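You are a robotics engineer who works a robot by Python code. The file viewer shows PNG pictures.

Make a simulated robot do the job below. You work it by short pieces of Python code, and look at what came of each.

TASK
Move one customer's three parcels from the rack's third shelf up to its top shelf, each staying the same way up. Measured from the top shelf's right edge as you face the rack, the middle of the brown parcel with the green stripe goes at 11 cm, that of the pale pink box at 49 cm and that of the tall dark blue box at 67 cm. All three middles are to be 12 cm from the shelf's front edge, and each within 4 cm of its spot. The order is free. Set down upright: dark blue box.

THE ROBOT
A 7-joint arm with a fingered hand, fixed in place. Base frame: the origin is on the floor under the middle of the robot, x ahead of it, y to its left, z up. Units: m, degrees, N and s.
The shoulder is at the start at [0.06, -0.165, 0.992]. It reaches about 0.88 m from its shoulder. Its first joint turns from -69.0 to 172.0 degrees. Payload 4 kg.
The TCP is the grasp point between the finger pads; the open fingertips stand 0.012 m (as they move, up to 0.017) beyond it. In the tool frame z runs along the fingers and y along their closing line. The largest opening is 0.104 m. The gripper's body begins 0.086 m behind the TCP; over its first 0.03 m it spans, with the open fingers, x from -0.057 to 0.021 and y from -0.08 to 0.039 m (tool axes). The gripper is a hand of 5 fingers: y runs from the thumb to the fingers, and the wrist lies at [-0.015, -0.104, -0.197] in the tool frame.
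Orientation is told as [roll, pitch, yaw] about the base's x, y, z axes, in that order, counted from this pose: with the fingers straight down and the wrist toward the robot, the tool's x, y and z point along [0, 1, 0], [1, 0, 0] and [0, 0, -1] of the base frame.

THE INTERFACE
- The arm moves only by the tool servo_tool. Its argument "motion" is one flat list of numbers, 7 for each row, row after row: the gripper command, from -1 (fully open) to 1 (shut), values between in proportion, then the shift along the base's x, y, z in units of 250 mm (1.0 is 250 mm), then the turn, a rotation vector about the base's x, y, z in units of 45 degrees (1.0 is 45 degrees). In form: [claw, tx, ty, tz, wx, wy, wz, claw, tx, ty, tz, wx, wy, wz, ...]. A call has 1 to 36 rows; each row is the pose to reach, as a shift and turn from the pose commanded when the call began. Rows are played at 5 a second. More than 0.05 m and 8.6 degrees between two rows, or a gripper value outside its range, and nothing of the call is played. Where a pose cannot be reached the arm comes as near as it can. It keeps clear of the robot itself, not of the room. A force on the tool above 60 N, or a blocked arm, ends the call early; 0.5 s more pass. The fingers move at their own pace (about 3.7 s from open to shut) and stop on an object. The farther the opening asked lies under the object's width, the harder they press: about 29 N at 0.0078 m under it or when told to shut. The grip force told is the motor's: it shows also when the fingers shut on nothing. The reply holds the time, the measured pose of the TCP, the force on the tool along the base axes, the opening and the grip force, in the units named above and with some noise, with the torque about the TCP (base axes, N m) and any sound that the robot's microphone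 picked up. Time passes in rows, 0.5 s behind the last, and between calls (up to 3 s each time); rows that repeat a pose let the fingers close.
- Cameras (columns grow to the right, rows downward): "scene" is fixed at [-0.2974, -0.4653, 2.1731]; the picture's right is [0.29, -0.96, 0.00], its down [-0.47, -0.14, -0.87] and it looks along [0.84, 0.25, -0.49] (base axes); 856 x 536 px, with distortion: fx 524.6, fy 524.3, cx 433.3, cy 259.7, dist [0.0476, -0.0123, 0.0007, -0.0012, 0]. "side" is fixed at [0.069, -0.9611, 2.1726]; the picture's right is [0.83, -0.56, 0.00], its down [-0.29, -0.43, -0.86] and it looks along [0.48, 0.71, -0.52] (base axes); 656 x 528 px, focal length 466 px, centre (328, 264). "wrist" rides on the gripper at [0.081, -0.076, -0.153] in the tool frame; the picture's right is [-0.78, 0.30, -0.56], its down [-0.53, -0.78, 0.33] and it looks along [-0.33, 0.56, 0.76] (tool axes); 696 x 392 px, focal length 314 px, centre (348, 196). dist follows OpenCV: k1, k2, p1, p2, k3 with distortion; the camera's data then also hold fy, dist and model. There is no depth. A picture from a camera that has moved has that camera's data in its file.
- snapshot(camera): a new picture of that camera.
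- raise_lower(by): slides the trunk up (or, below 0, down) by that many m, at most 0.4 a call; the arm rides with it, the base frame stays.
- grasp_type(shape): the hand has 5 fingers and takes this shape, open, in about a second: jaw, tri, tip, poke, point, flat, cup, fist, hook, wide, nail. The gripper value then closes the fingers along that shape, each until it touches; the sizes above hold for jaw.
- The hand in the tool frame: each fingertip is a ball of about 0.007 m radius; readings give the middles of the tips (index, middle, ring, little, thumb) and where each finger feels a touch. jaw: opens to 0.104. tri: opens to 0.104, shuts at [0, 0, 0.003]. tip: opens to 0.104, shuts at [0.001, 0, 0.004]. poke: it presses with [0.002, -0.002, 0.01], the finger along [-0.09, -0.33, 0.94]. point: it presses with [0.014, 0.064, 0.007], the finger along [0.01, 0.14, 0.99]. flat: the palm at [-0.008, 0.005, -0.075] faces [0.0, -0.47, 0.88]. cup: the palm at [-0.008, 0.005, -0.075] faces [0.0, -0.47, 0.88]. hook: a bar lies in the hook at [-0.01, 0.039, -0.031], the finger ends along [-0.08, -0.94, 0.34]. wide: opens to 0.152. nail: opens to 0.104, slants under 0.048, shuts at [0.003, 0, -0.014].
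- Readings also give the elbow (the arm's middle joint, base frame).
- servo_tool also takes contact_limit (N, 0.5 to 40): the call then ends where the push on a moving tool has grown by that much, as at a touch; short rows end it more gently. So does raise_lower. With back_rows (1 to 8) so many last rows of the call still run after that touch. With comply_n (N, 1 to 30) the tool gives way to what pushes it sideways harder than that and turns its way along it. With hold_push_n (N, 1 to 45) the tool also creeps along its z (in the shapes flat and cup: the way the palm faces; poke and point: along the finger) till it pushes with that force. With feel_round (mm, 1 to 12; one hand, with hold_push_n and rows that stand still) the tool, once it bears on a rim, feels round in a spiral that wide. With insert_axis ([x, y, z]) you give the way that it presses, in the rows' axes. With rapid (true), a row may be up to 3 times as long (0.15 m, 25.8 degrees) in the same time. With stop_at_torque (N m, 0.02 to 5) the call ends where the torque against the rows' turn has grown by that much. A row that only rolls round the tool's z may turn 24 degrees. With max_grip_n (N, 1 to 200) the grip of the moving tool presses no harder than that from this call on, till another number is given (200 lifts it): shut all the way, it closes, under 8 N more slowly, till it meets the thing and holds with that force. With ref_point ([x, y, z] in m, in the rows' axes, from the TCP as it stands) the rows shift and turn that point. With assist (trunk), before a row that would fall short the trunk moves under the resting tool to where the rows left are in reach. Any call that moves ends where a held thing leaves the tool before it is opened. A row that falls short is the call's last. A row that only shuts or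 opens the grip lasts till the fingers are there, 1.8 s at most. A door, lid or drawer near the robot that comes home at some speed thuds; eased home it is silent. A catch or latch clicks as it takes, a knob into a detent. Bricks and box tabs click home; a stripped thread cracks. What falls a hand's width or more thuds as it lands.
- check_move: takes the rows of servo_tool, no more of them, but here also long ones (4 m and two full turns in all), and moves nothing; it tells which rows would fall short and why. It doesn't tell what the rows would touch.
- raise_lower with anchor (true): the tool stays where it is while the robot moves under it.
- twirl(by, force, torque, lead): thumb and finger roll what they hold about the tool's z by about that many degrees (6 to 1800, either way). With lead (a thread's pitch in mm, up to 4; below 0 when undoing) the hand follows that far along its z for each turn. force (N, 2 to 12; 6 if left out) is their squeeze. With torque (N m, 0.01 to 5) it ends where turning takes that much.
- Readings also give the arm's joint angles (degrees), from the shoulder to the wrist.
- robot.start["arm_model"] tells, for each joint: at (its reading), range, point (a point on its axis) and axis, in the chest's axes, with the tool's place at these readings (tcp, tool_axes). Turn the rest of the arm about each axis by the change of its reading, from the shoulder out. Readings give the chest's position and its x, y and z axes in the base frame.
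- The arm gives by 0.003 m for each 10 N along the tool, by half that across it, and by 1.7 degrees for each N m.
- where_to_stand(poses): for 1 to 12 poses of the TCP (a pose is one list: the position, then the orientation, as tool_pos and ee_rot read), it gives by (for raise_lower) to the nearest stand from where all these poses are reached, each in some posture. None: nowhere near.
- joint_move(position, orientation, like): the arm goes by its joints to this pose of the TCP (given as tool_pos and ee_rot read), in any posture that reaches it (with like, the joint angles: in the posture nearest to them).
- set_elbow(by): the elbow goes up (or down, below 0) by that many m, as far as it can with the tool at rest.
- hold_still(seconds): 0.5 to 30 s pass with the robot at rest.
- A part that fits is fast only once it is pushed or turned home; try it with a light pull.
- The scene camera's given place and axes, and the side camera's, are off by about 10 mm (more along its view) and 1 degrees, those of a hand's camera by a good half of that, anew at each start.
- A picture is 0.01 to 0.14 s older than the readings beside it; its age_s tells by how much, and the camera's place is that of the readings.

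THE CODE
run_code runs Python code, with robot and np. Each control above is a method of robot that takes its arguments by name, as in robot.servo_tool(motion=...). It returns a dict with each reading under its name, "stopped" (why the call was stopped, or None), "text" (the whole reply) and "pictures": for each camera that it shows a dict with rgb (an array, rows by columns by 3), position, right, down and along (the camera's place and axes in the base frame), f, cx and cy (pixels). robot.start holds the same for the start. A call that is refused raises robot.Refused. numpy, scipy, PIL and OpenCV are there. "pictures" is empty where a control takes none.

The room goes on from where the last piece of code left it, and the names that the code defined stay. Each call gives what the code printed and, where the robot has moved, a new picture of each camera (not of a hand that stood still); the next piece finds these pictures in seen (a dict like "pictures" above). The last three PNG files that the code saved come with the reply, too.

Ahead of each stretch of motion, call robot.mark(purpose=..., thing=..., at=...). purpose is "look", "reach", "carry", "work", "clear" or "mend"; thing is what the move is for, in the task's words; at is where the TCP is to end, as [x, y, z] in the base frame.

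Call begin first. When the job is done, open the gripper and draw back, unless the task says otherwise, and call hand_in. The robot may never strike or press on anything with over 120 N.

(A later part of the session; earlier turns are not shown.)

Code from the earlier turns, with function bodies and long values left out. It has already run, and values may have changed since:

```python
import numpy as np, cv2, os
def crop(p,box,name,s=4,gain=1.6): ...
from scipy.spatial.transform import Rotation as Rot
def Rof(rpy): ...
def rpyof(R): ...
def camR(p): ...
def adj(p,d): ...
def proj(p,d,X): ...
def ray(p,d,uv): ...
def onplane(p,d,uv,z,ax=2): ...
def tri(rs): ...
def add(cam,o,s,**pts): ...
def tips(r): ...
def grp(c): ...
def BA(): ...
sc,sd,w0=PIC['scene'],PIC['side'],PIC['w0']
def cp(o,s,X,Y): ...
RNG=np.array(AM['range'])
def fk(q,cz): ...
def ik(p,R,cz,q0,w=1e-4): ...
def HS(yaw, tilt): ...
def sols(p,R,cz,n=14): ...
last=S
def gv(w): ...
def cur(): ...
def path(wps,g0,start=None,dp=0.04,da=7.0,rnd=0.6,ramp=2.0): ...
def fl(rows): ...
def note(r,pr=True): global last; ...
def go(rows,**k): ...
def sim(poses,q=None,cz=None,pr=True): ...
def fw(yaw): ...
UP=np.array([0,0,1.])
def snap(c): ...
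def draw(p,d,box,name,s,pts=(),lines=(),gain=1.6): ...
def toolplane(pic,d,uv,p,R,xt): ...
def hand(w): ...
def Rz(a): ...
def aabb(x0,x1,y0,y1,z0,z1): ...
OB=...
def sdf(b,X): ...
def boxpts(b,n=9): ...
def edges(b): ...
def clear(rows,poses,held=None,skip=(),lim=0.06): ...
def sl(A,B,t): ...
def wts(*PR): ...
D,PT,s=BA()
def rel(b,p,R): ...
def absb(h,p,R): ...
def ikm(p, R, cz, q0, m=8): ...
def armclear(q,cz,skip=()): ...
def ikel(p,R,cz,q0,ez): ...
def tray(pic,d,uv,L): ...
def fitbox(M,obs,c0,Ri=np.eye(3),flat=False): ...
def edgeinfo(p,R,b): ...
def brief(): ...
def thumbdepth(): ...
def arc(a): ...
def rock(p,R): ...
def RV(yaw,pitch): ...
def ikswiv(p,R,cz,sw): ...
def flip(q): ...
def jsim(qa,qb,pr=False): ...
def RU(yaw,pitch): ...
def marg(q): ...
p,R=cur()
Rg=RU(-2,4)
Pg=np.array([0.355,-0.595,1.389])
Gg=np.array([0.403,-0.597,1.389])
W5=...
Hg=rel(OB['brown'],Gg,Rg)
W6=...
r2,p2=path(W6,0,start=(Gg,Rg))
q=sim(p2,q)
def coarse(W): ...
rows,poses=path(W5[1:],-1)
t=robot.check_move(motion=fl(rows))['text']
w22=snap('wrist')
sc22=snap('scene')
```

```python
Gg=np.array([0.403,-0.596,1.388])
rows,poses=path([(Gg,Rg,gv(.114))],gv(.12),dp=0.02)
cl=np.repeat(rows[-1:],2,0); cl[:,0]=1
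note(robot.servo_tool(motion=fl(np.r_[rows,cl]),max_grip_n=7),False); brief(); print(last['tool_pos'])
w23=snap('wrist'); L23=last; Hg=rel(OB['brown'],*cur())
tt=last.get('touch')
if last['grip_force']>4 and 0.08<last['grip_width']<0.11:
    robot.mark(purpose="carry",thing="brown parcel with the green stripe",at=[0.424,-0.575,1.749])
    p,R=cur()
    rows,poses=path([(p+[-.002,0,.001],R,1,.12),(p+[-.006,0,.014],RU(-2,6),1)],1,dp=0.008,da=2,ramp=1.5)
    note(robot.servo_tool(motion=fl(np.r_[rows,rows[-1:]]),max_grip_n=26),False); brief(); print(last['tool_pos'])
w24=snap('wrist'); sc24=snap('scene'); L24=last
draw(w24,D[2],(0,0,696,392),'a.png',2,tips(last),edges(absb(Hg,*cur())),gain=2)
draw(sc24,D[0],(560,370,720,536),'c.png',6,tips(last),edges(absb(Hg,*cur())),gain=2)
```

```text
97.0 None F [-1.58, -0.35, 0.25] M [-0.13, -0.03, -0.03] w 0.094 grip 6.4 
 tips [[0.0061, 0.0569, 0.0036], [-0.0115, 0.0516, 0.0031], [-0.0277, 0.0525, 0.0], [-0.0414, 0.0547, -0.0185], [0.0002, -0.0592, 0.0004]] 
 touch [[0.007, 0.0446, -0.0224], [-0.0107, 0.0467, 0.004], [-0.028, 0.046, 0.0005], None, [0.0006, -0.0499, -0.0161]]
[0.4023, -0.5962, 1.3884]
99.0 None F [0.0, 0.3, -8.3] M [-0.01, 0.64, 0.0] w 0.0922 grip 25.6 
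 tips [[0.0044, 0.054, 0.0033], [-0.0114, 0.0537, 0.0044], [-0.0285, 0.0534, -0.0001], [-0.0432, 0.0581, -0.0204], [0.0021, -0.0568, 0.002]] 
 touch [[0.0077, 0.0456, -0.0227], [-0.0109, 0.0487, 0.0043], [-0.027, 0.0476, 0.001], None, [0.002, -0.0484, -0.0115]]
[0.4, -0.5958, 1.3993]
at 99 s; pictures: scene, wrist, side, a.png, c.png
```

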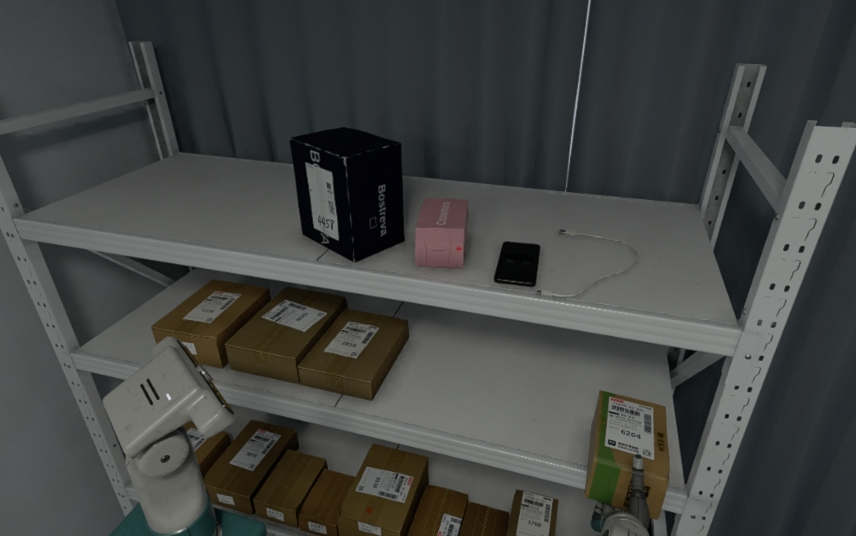

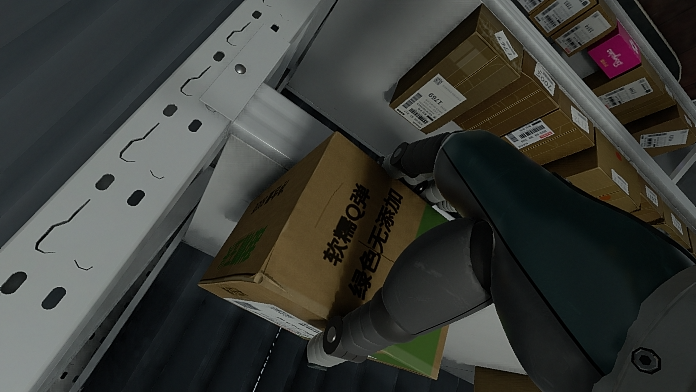

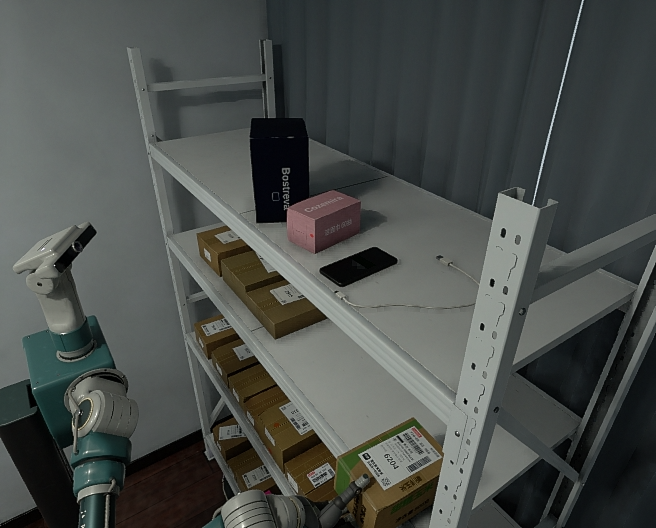

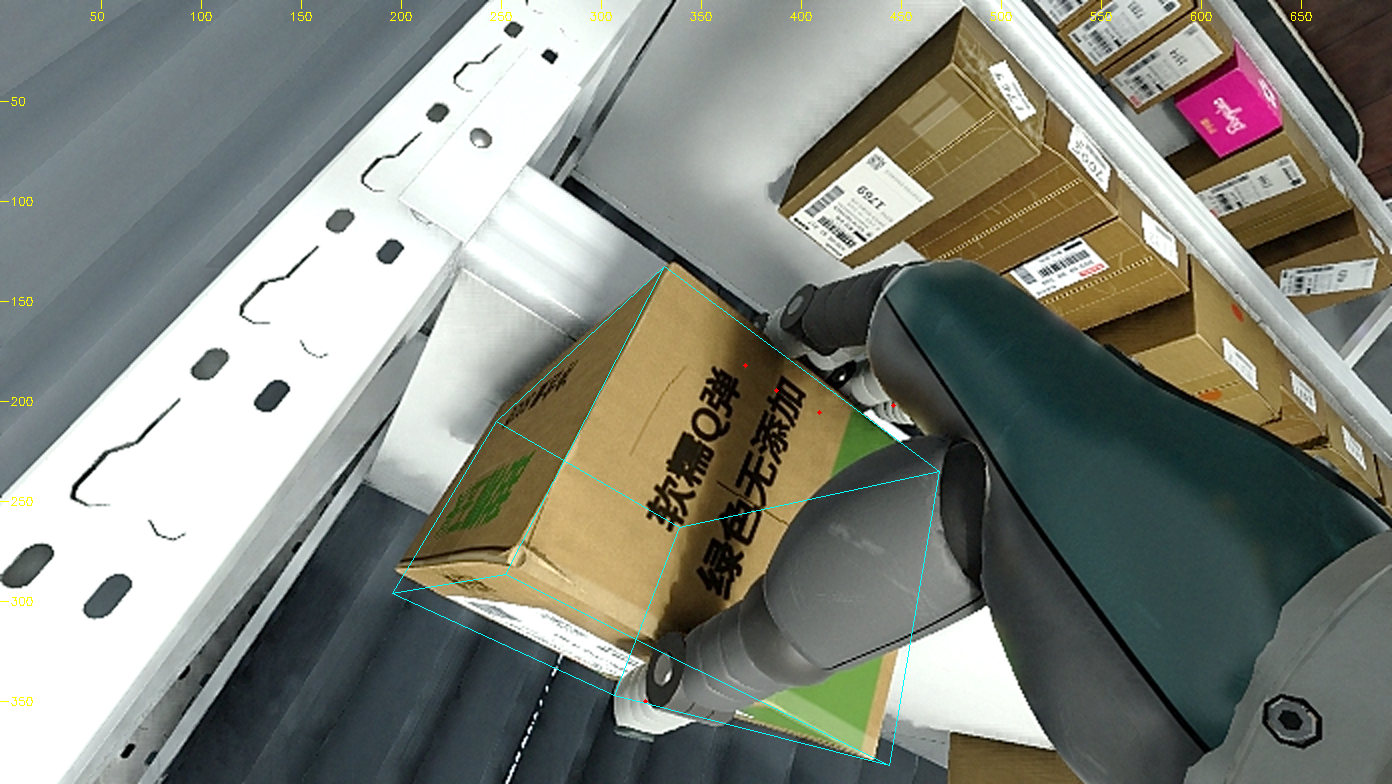

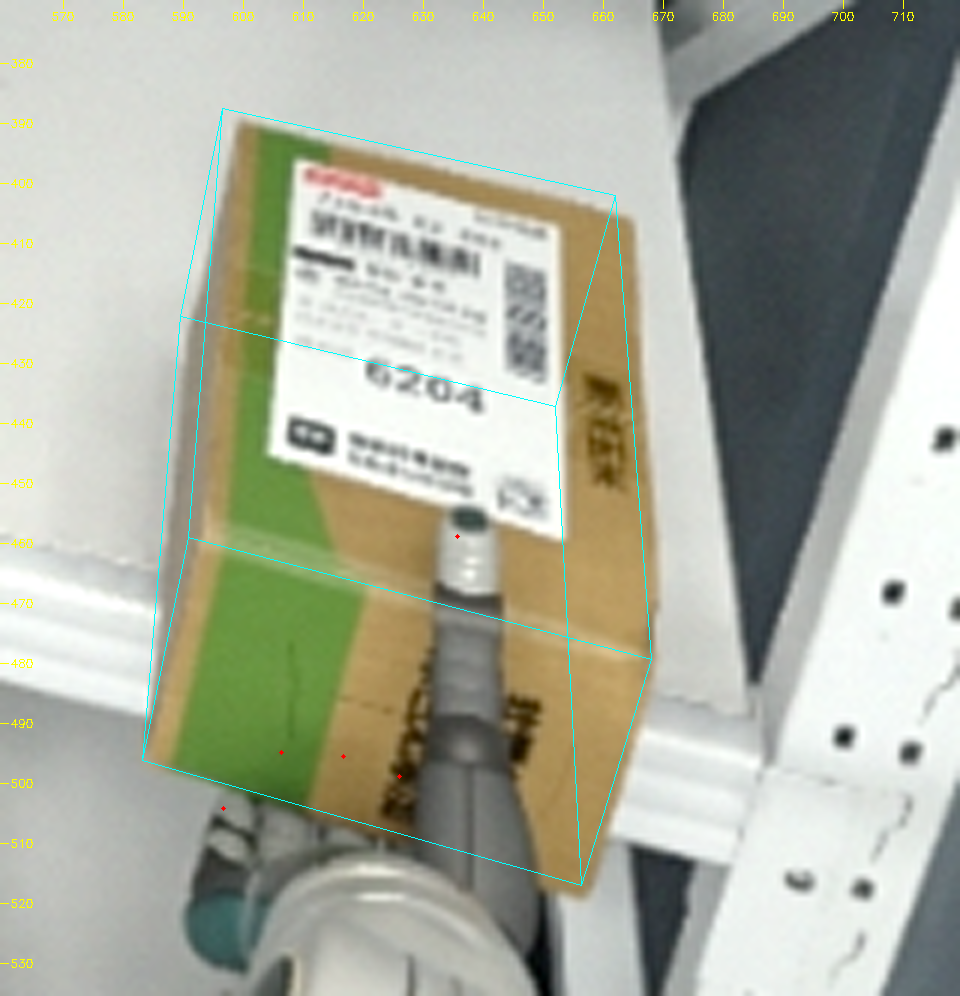

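```python
bc,bR,bh=OB['brown']
GM={k:bR.T@(PT[k]-bc) for k in ('gl1','gl2','gl3','gl4','gTBL','gTBR','gTFL','gTFR','gBFL')}
GM['gBFR']=bR.T@(tri([ray(w22,D[2],(598/2,330/2)),ray(sc,D[0],cp((360,270),4,1187,1005))])-bc); print(GM['gBFR'])
c24,R24=fitbox(GM,[(sc24,D[0],(560,370),6,.5,dict(gl1=(295,158),gl2=(560,226),gl3=(565,541),gl4=(267,456),gTBL=(240,121),gTBR=(633,217),gBFR=(588,901))),(w24,D[2],(0,0),2,1.2,dict(gBFR=(673,263),gTBR=(396,568),gTFL=(873,760)))],bc,bR)
Hg=rel((c24,R24,bh),*cur())
W6=[([0.37,-0.583,1.408],RU(2,9),1),([0.285,-0.53,1.425],RU(18,12),1),([0.26,-0.43,1.55],RU(35,14),1),([0.266,-0.35,1.778],RU(45,15),1)]
rows,poses=path(W6,1,dp=0.032,da=5,ramp=3,rnd=.8); clear(rows,poses,Hg,skip=('brown',)); q=sim(poses,pr=False); print(q)
t=robot.check_move(motion=fl(rows))['text']; print(t[:200])
if t.startswith('every'):
    note(robot.servo_tool(motion=fl(rows),max_grip_n=200),False); brief(); print(last['tool_pos'],last['joint angles'])
w25=snap('wrist'); sc25=snap('scene'); sd25=snap('side'); L25=last
draw(w25,D[2],(0,0,696,392),'a.png',2,tips(last),edges(absb(Hg,*cur())),gain=2)
draw(sd25,D[1],(130,230,340,400),'b.png',5,tips(last),edges(absb(Hg,*cur())),gain=1.6)
```

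```text
[-0.094  -0.0595 -0.0442]
fit [ 0.4743 -0.5929  1.3958] [ 2.0384  1.6665 -2.3335] 2.9
21 rows {'s3': (0.0397, 0, 'mi2'), 'Htop': (0.0233, 16), 'Hbeam': (0.0226, 15), 'Hs3': (0.0201, 2), 'Hphone': (0.0582, 16)}
[146.3636  74.7973 -54.1773  80.0826 -52.6047 111.3423   3.2583]
every row is in reach
fingertips at the last pose, as now bent (base frame): [[0.28, -0.341, 1.729], [0.269, -0.33, 1.731], [0.255, -0.32, 1.73], [0.231, -0.322, 1.719], [0.255, -0.362, 1.836]]
104.4 None F [-0.2, 0.8, -8.6] M [-0.43, 0.38, -0.03] w 0.0923 grip 29.0 
 tips [[0.0065, 0.0536, 0.003], [-0.0114, 0.0537, 0.0044], [-0.0282, 0.0529, 0.0011], [-0.0432, 0.0581, -0.0204], [-0.0005, -0.058, 0.0023]] 
 touch [[0.0062, 0.0455, -0.0229], [-0.011, 0.0497, 0.0038], [-0.028, 0.0478, 0.0016], None, [0.0014, -0.0486, -0.013]]
[0.2642, -0.3511, 1.7795] [146.1, 73.9, -52.6, 81.2, -53.1, 110.6, 4.5]
at 104 s; pictures: scene, wrist, side, a.png, b.png
```

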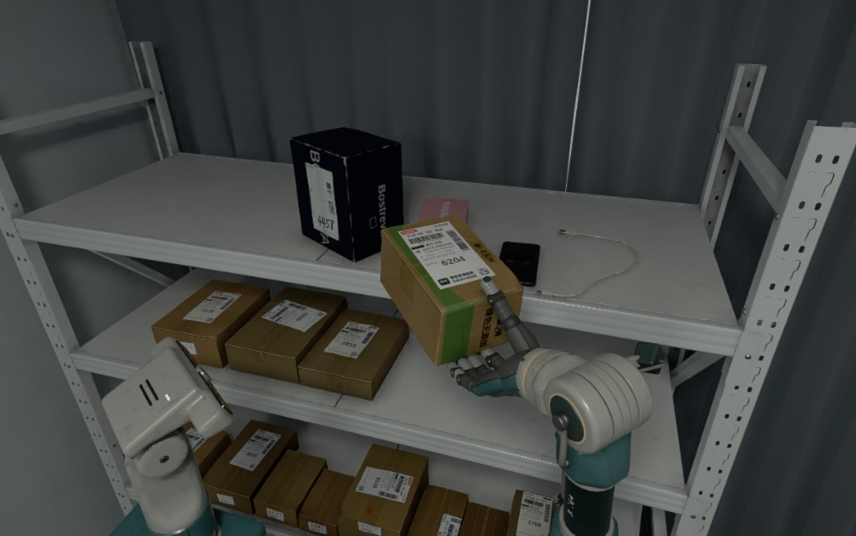

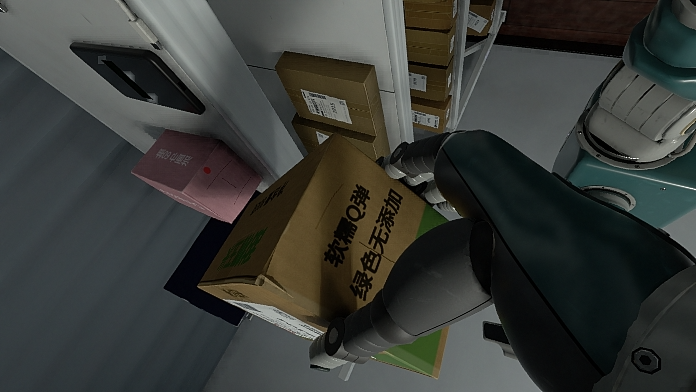

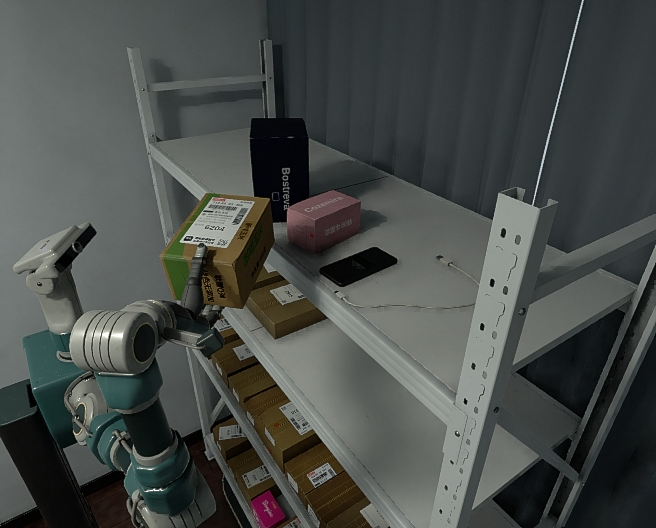

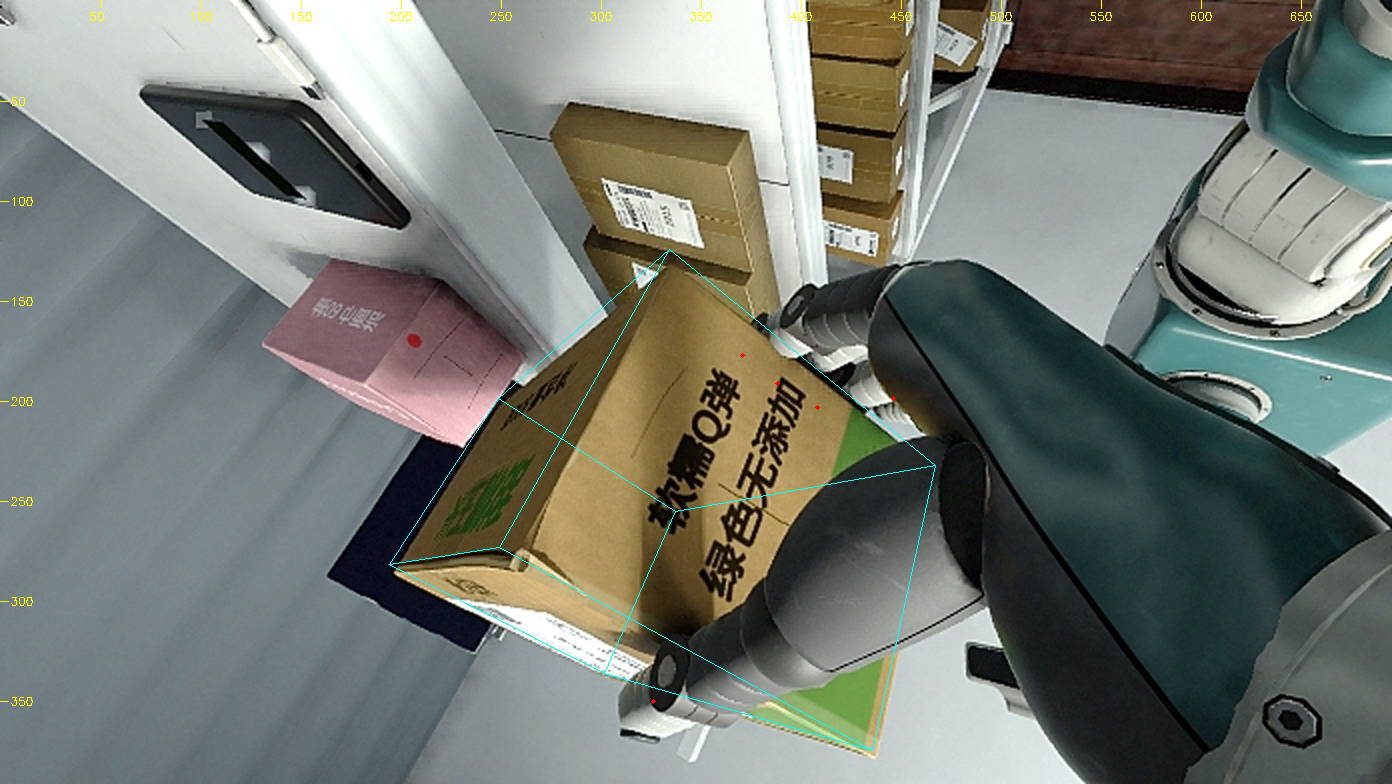

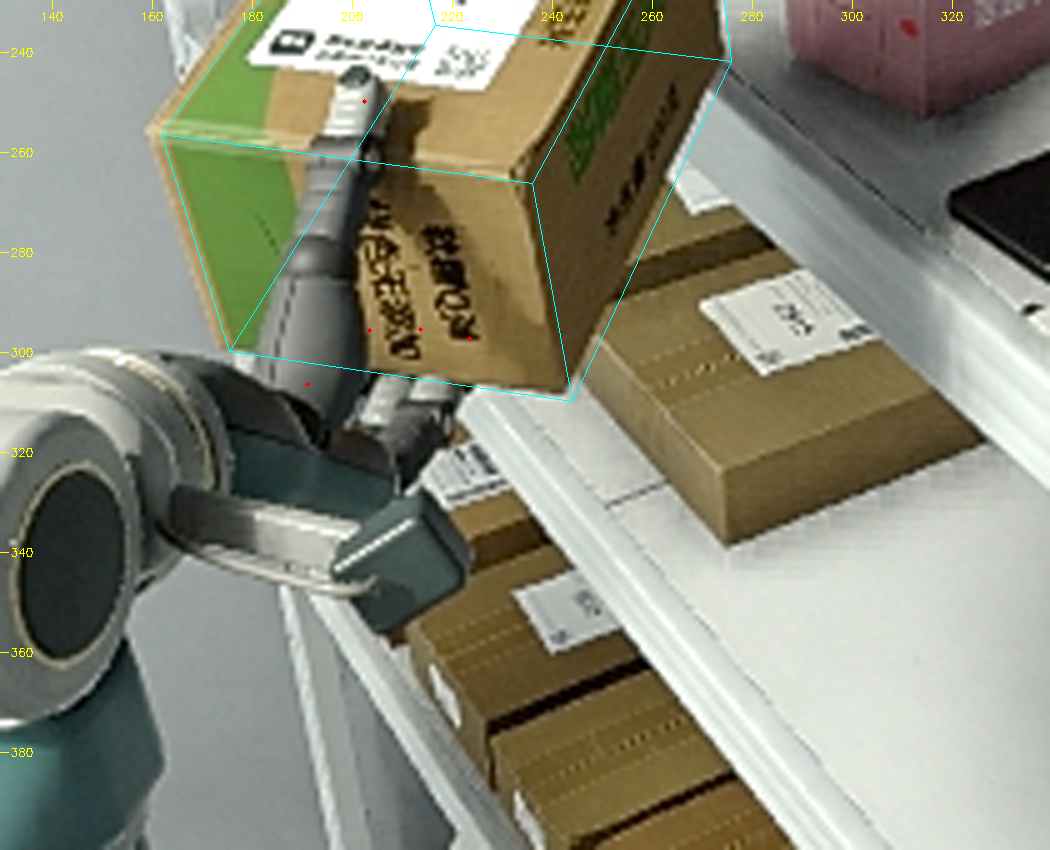

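```python
e=absb(Hg,*cur())
c25,R25=fitbox(GM,[(sd25,D[1],(130,230),5,1,dict(gTFL=(151,129),gBFR=(568,393),gBFL=(222,350),gl3=(487,90),gl4=(248,62))),(w25,D[2],(0,0),2,1,dict(gBFR=(671,264),gTBR=(393,569),gTFL=(876,757)))],e[0],e[1])
Hg=rel((c25,R25,bh),*cur()); print(Hg[0])
FIN=np.array([0.566,-0.612,1.702+bh[2]]); YB=-20
Rpl=Rz(YB)@Hg[1].T; print('tool z',Rpl[:,2],'x',Rpl[:,0])
tipx=(np.array(last['fingertips'])[:4]@Rpl.T)[:,0].max()+0.007
s_=((FIN-Rpl@Hg[0])[0]-(0.441-tipx))/fw(YB)[0]; Cs=FIN-s_*fw(YB); Tg=Cs-Rpl@Hg[0]; print(s_,Cs,Tg)
W7=[([0.35,-0.46,1.777],RU(14,13),1),(Tg+[-0.012,0.008,0.02],sl(Rpl,RU(-18,13),.3),1),(Tg+[0,0,0.007],Rpl,1,.5)]
rows,poses=path(W7,1,dp=0.03,da=5.5,ramp=3); clear(rows,poses,Hg,skip=('brown',))
t=robot.check_move(motion=fl(rows))['text']; print(t[:200])
if t.startswith('every') and Cs[0]>0.483:
    robot.mark(purpose="carry",thing="brown parcel with the green stripe",at=[float(x) for x in Tg])
    note(robot.servo_tool(motion=fl(rows)),False); brief(); print(last['tool_pos'])
    if not last['stopped']:
        note(robot.servo_tool(motion=fl([[1,0,0,-d/.25,0,0,0] for d in np.arange(1,8)*0.002]),contact_limit=8),False); brief(); print(last['tool_pos'],tips(last))
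w26=snap('wrist'); sc26=snap('scene'); sd26=snap('side'); L26=last; print(absb(Hg,*cur())[0])
draw(w26,D[2],(0,0,696,392),'a.png',2,tips(last),edges(absb(Hg,*cur())),gain=2)
draw(sc26,D[0],(540,200,780,400),'b.png',5,tips(last),edges(absb(Hg,*cur())),gain=1.6)
```

```text
fit [ 0.3121 -0.2915  1.7925] [ 0.6698 -9.9291 44.6421] 1.0
[-0.0083  0.0082  0.0766]
tool z [ 0.937  -0.3336  0.1037] x [-0.3374 -0.9411  0.0215]
0.0765805234957724 [ 0.494  -0.5858  1.7487] [ 0.4187 -0.5676  1.7491]
17 rows {'top': (0.0107, 16, 'ri2'), 'beam': (0.0107, 16, 'ri2'), 'Htop': (0.008, 16), 'Hbeam': (0.008, 16), 'Hpost': (0.05, 16), 'Hphone': (0.0306, 8)}
every row is in reach
fingertips at the last pose, as now bent (base frame): [[0.425, -0.576, 1.704], [0.431, -0.56, 1.705], [0.434, -0.543, 1.704], [0.42, -0.523, 1.697], [0.414, -0.565, 1.815]]
108.3 None F [-0.4, 0.0, -9.4] M [0.13, 0.6, 0.0] w 0.0923 grip 28.4 
 tips [[0.0065, 0.0536, 0.003], [-0.0114, 0.0537, 0.0044], [-0.0282, 0.0529, 0.0011], [-0.0432, 0.0581, -0.0204], [-0.0005, -0.058, 0.0023]] 
 touch [[0.0067, 0.0463, -0.0238], [-0.0106, 0.049, 0.0035], [-0.0278, 0.0482, 0.0003], None, [0.0012, -0.0486, -0.0112]]
[0.419, -0.5658, 1.7552]
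110.2 stopped in row 7: the force on the tool changed by as much as was asked; the commanded pose now lies on the row's line, as far along as the tool got F [-1.5, 0.9, -3.9] M [0.21, 0.5, 0.03] w 0.0983 grip 29.4 
 tips [[0.0058, 0.0528, 0.003], [-0.0105, 0.0523, 0.0055], [-0.0284, 0.0515, 0.0017], [-0.0432, 0.0581, -0.0204], [0.0004, -0.0593, 0.0017]] 
 touch [[0.0081, 0.0452, -0.0221], [-0.0093, 0.0483, 0.0054], [-0.0281, 0.0467, 0.002], None, [0.0003, -0.05, -0.0132]]
[0.4177, -0.5652, 1.7483] [[ 0.4241 -0.5742  1.6963]
 [ 0.4319 -0.5597  1.6969]
 [ 0.4344 -0.5416  1.6971]
 [ 0.4194 -0.5205  1.6878]
 [ 0.4129 -0.5633  1.8074]]
[ 0.493  -0.5835  1.7489]
at 110 s; pictures: scene, wrist, side, a.png, b.png
```

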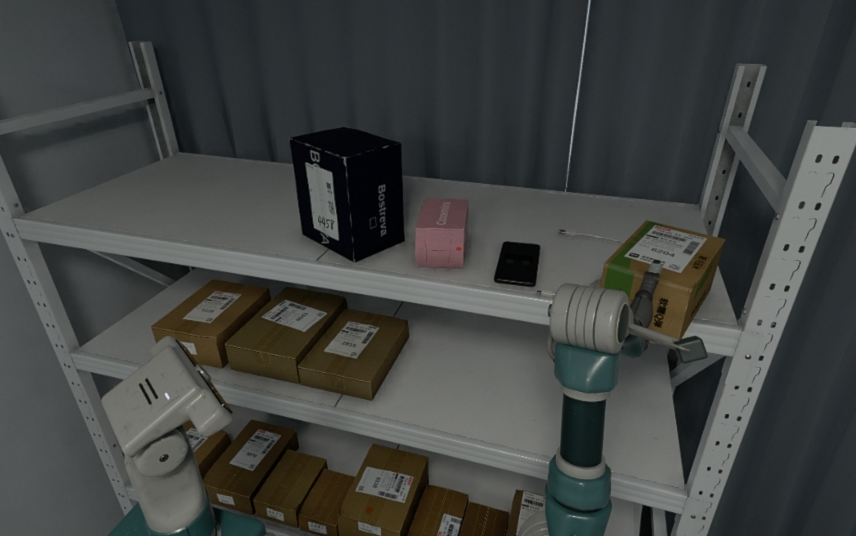

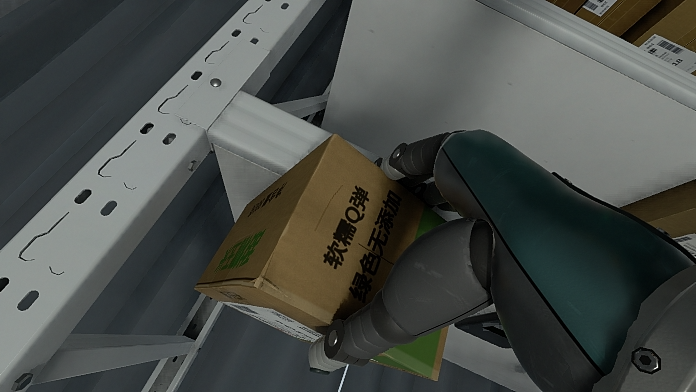

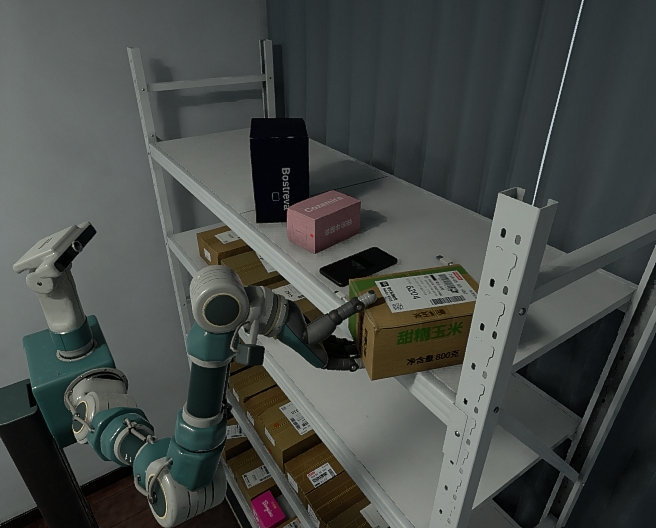

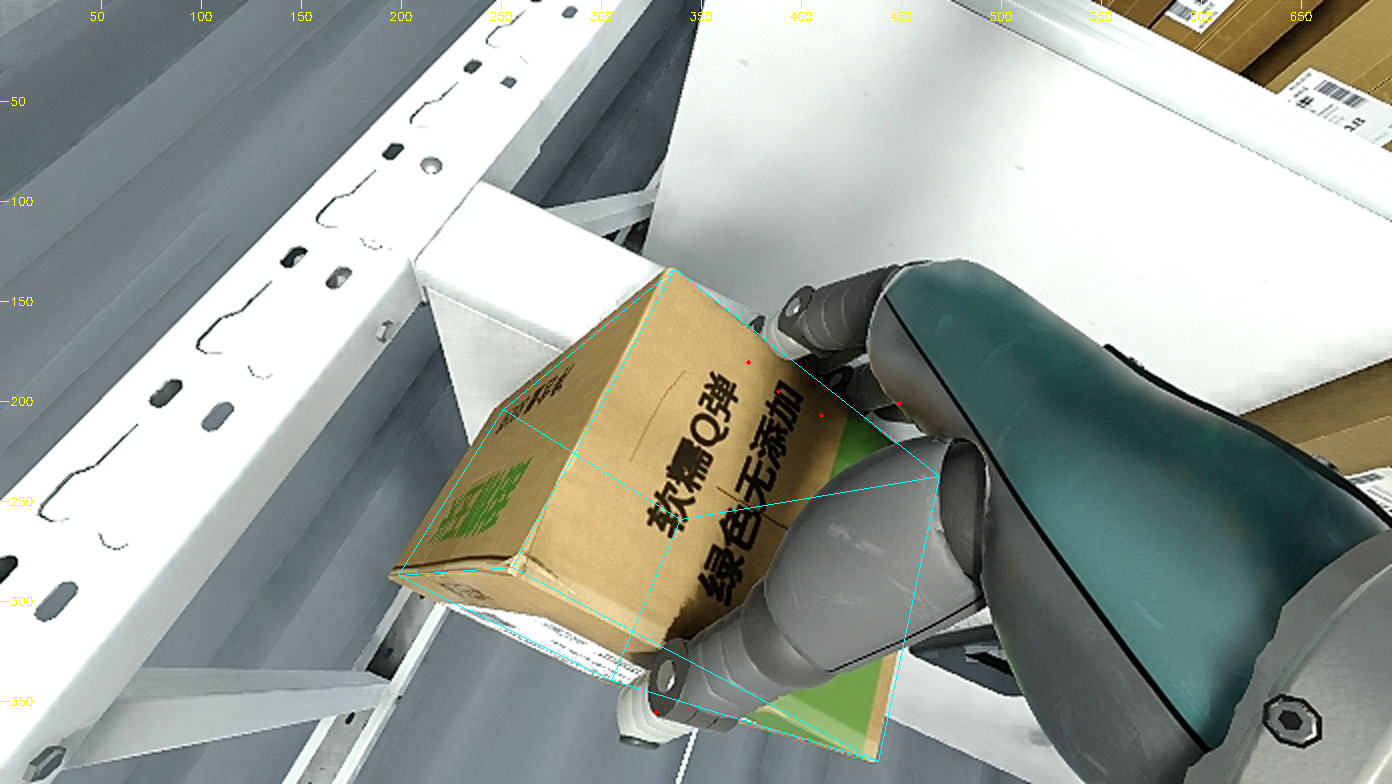

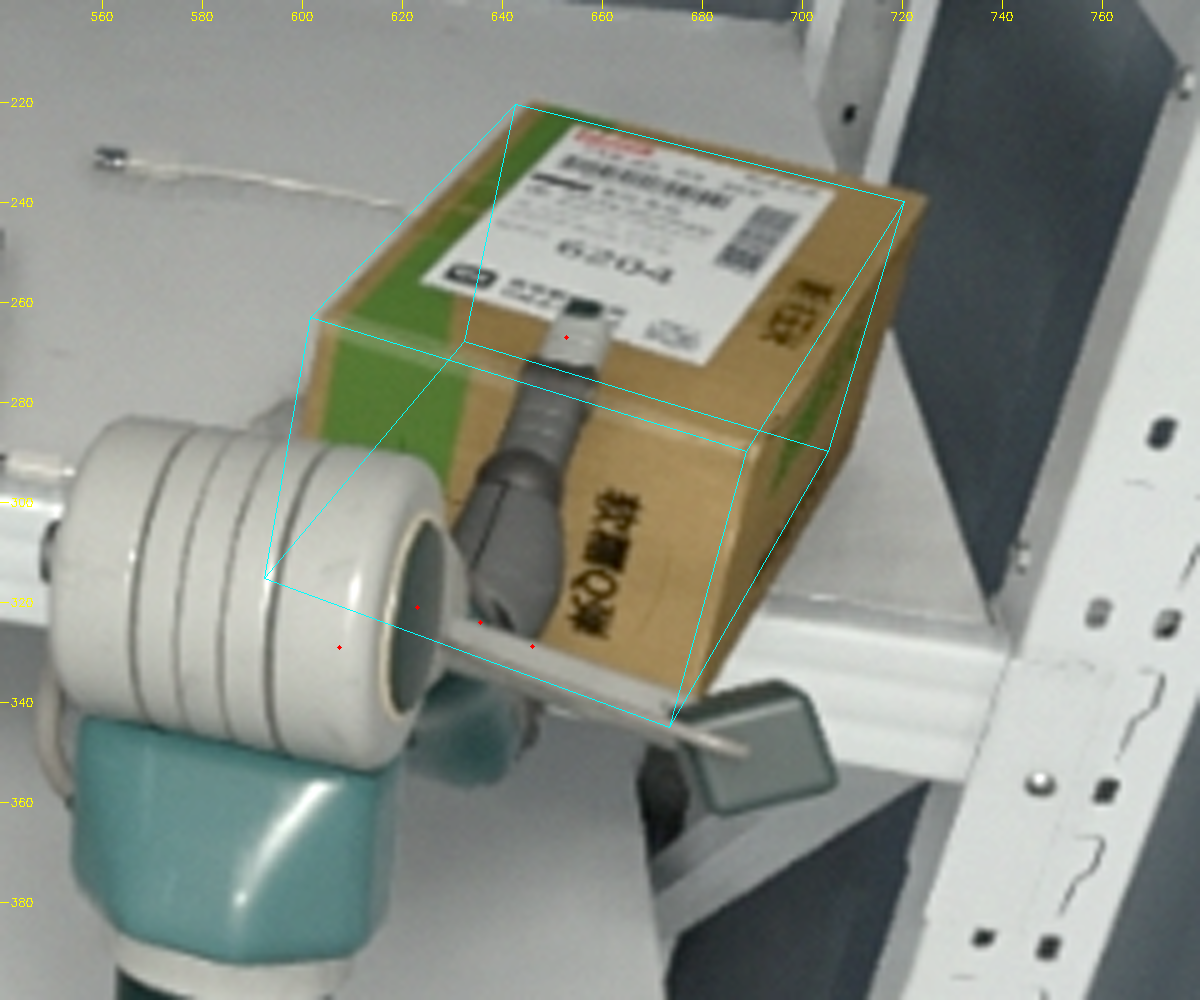

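```python
p,R=cur(); f_=fw(YB); l_=fw(YB+90)
Rpu=RU(YB+3,5); Ppu=p-0.046*f_+0.004*l_; Ppu[2]=1.786
W8=[(p-0.046*f_,R,gv(.112)),(Ppu,Rpu,gv(.095))]
rows,poses=path(W8,gv(.116),dp=0.02,rnd=0.4,ramp=1.5)
OB['brown']=absb(Hg,p,R); clear(rows,poses)
robot.mark(purpose="clear",thing="brown parcel with the green stripe",at=[float(x) for x in Ppu])
note(robot.servo_tool(motion=fl(np.r_[[[gv(.116),0,0,0,0,0,0]],rows])),False); brief(); print(last['tool_pos'])
w27=snap('wrist'); sc27=snap('scene'); sd27=snap('side'); L27=last
draw(w27,D[2],(0,0,696,392),'a.png',2,tips(last),(),gain=2)
draw(sc27,D[0],(540,200,780,400),'b.png',5,tips(last),(),gain=1.6)
draw(sd27,D[1],(300,240,500,410),'c.png',5,tips(last),(),gain=1.4)
```

```text
6 rows {'top': (0.016, 0, 'ri2'), 'beam': (0.016, 0, 'ri2'), 'brown': (0.001, 0, 'ix1')}
113.3 None F [0.7, -0.3, 0.5] M [0.01, -0.02, 0.01] w 0.0944 grip 0.0 
 tips [[0.0054, 0.0548, 0.0039], [-0.0116, 0.0556, 0.0039], [-0.0275, 0.055, -0.0001], [-0.0428, 0.0534, -0.0171], [0.0001, -0.0569, 0.0025]] 
 touch None
[0.3773, -0.5471, 1.7865]
at 113 s; pictures: scene, wrist, side, a.png, b.png, c.png
```

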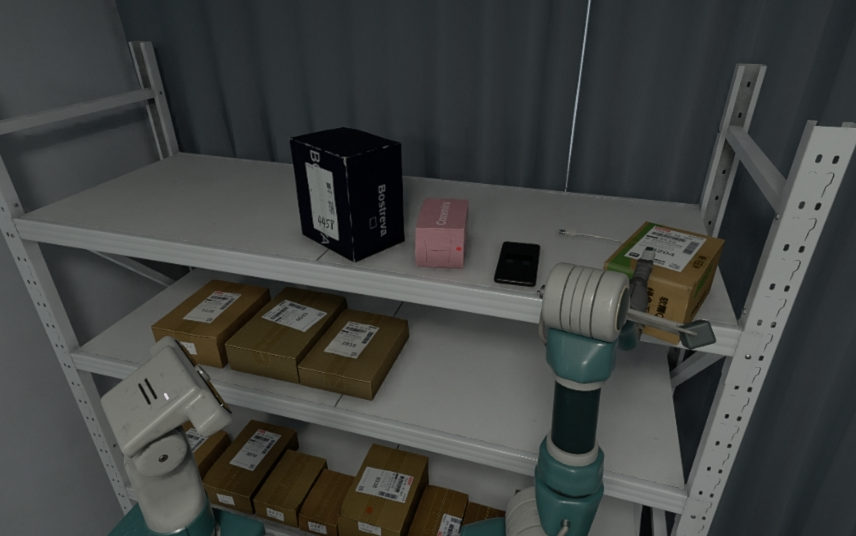

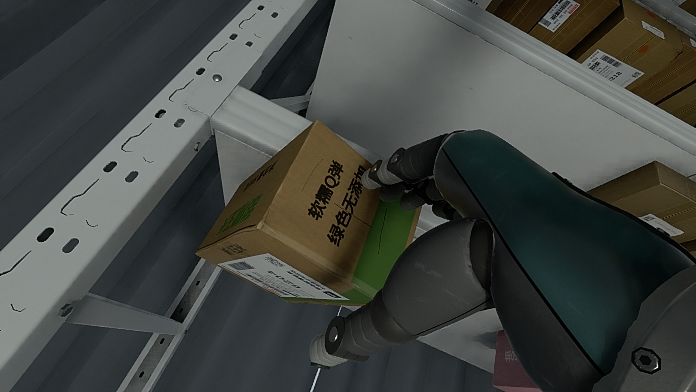

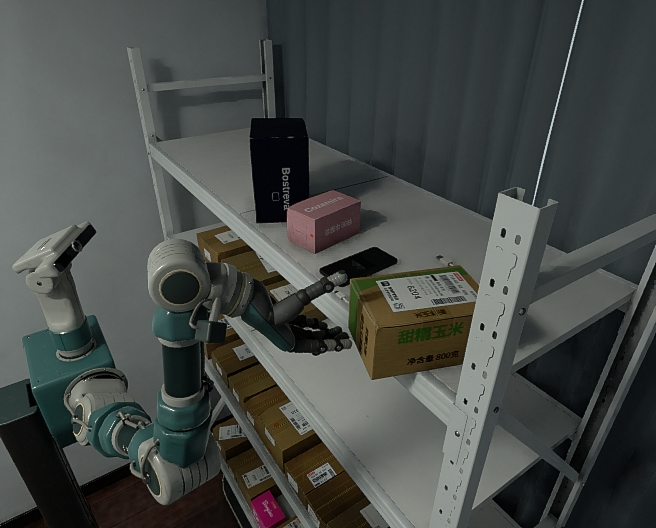

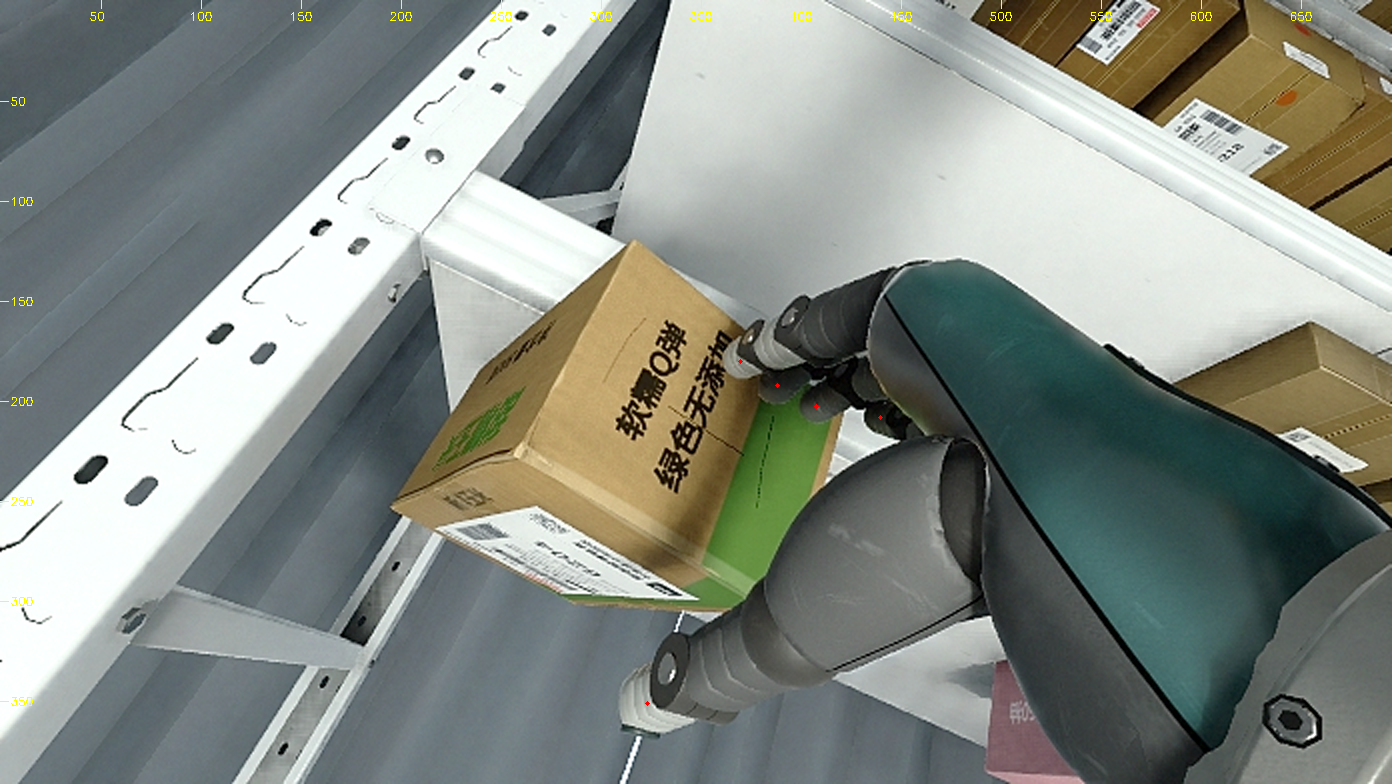

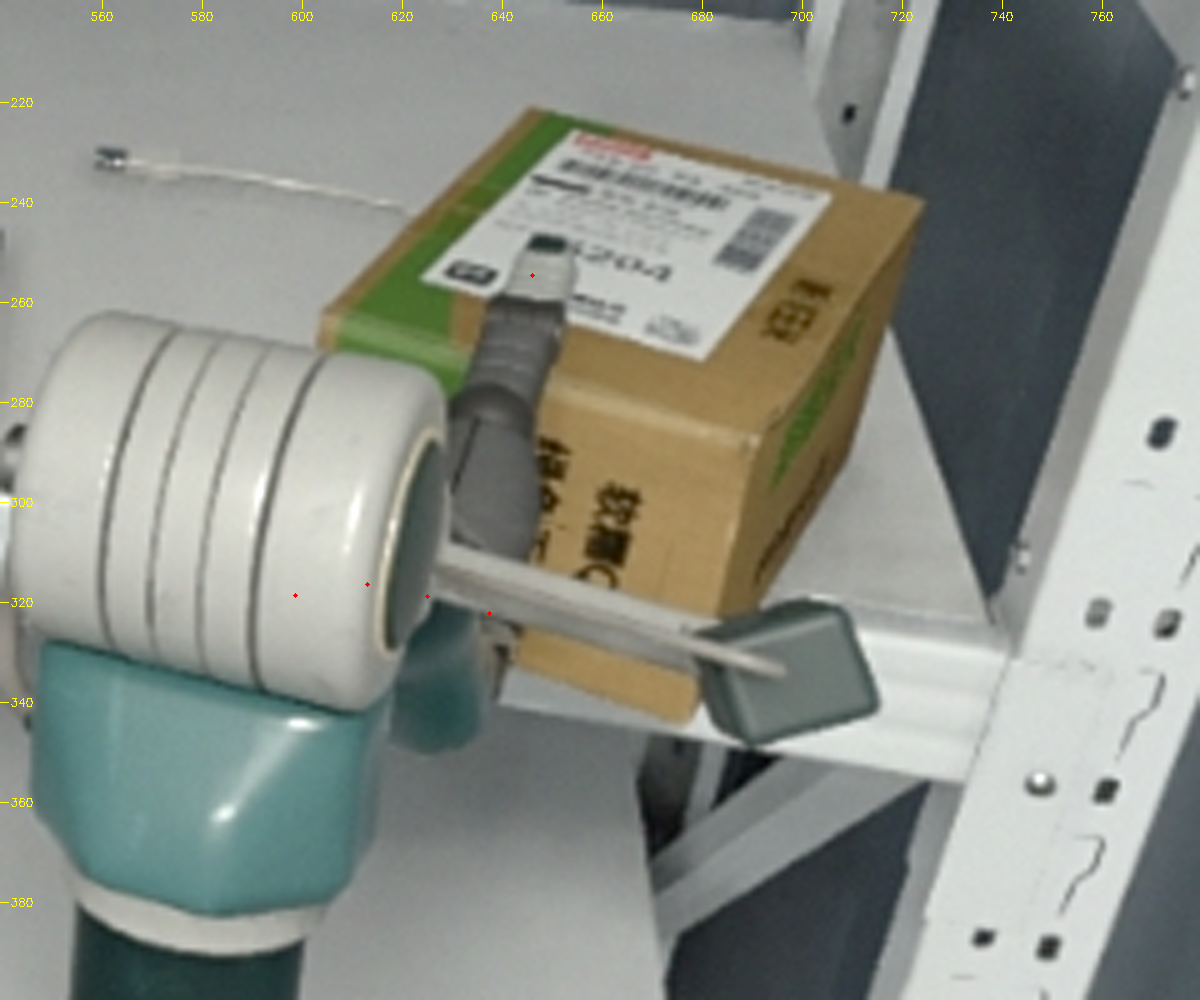

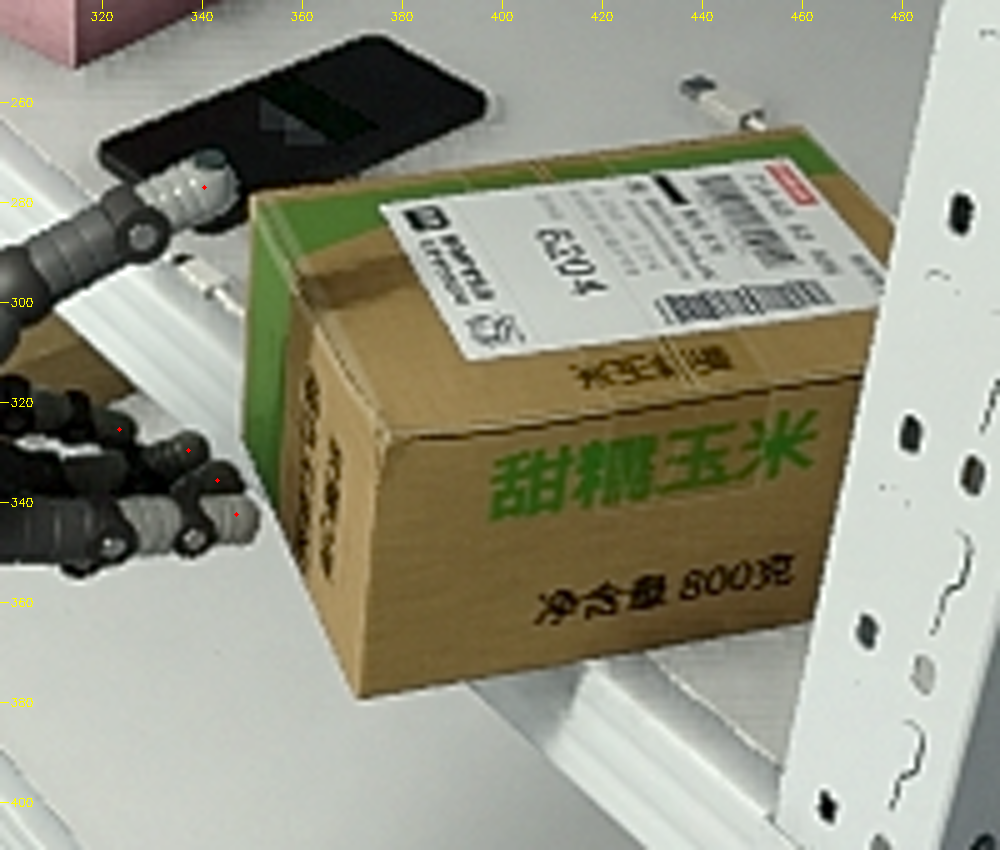

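```python
c27,R27=fitbox(GM,[(sd27,D[1],(300,240),5,.7,dict(gTFL=(250,196),gBFR=(360,699),gl3=(468,361),gl4=(378,204),gl1=(790,157),gTBL=(802,127))),(sc27,D[0],(540,200),5,.7,dict(gl1=(571,129),gl2=(832,188),gl3=(705,361),gl4=(421,277),gTBL=(529,106),gTBR=(923,200))),(w27,D[2],(0,0),2,1.5,dict(gBFR=(634,240),gTBR=(390,506)))],Cs,Rz(YB))
y27=np.degrees(np.arctan2(R27[1,0],R27[0,0]))
print('tips in box frame',(tips(last)-c27)@R27)
p,R=cur(); tb=(tips(last)-c27)@R27; gap=(-bh[0]-0.002)-(tb[:2,0].max()+0.006); lat=-tb[:2,1].mean(); print(gap,lat)
Pc=p+gap*fw(y27)+lat*fw(y27+90); dv=np.r_[(FIN-c27)[:2],0]; print(dv,np.degrees(np.arctan2(dv[1],dv[0])))
Pend=Pc+dv; g=gv(.095)
rows,poses=path([(Pc,R,g),(Pc+0.6*dv,R,g)],g,dp=0.008,ramp=2); clear(rows,poses,skip=('brown',))
t=robot.check_move(motion=fl(coarse([(Pend,R)])))['text']; print(t[:100])
if t.startswith('every'):
    robot.mark(purpose="work",thing="brown parcel with the green stripe",at=[float(x) for x in Pend])
    note(robot.servo_tool(motion=fl(rows),contact_limit=18),False); brief(); print(last['tool_pos'])
w28=snap('wrist'); sc28=snap('scene'); sd28=snap('side'); L28=last
e=(c27+0.6*dv,R27,bh)
draw(sc28,D[0],(540,180,780,380),'b.png',5,tips(last),edges(e),gain=1.6)
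draw(sd28,D[1],(320,240,540,410),'c.png',5,tips(last),edges(e),gain=1.4)
```

```text
fit [ 0.4945 -0.5868  1.7501] [  0.689   -0.7085 -20.6616] 2.7
tips in box frame [[-0.1154 -0.0095 -0.0164]
 [-0.1165  0.0074 -0.0174]
 [-0.1216  0.023  -0.0173]
 [-0.1396  0.0372 -0.0171]
 [-0.1244 -0.003   0.0949]]
0.016949666155577692 0.0010354523211754028
[ 0.0715 -0.0252  0.    ] -19.409848750473383
10 rows {'top': (0.0219, 9, 'mi2'), 'beam': (0.0219, 9, 'mi2')}
every row is in reach
fingertips at the last pose, as now bent (base frame): [[0.47, -0.586, 1.731],
116.6 None F [-2.7, 0.9, 0.2] M [0.06, 0.14, -0.01] w 0.0944 grip 0.1 
 tips [[0.0054, 0.0548, 0.0039], [-0.0116, 0.0556, 0.0039], [-0.0275, 0.055, -0.0001], [-0.0424, 0.0504, -0.0155], [0.0001, -0.0554, 0.003]] 
 touch [None, [-0.0075, 0.0572, 0.0117], None, None, None]
[0.4333, -0.5661, 1.7852]
at 117 s; pictures: scene, wrist, side, b.png, c.png
```

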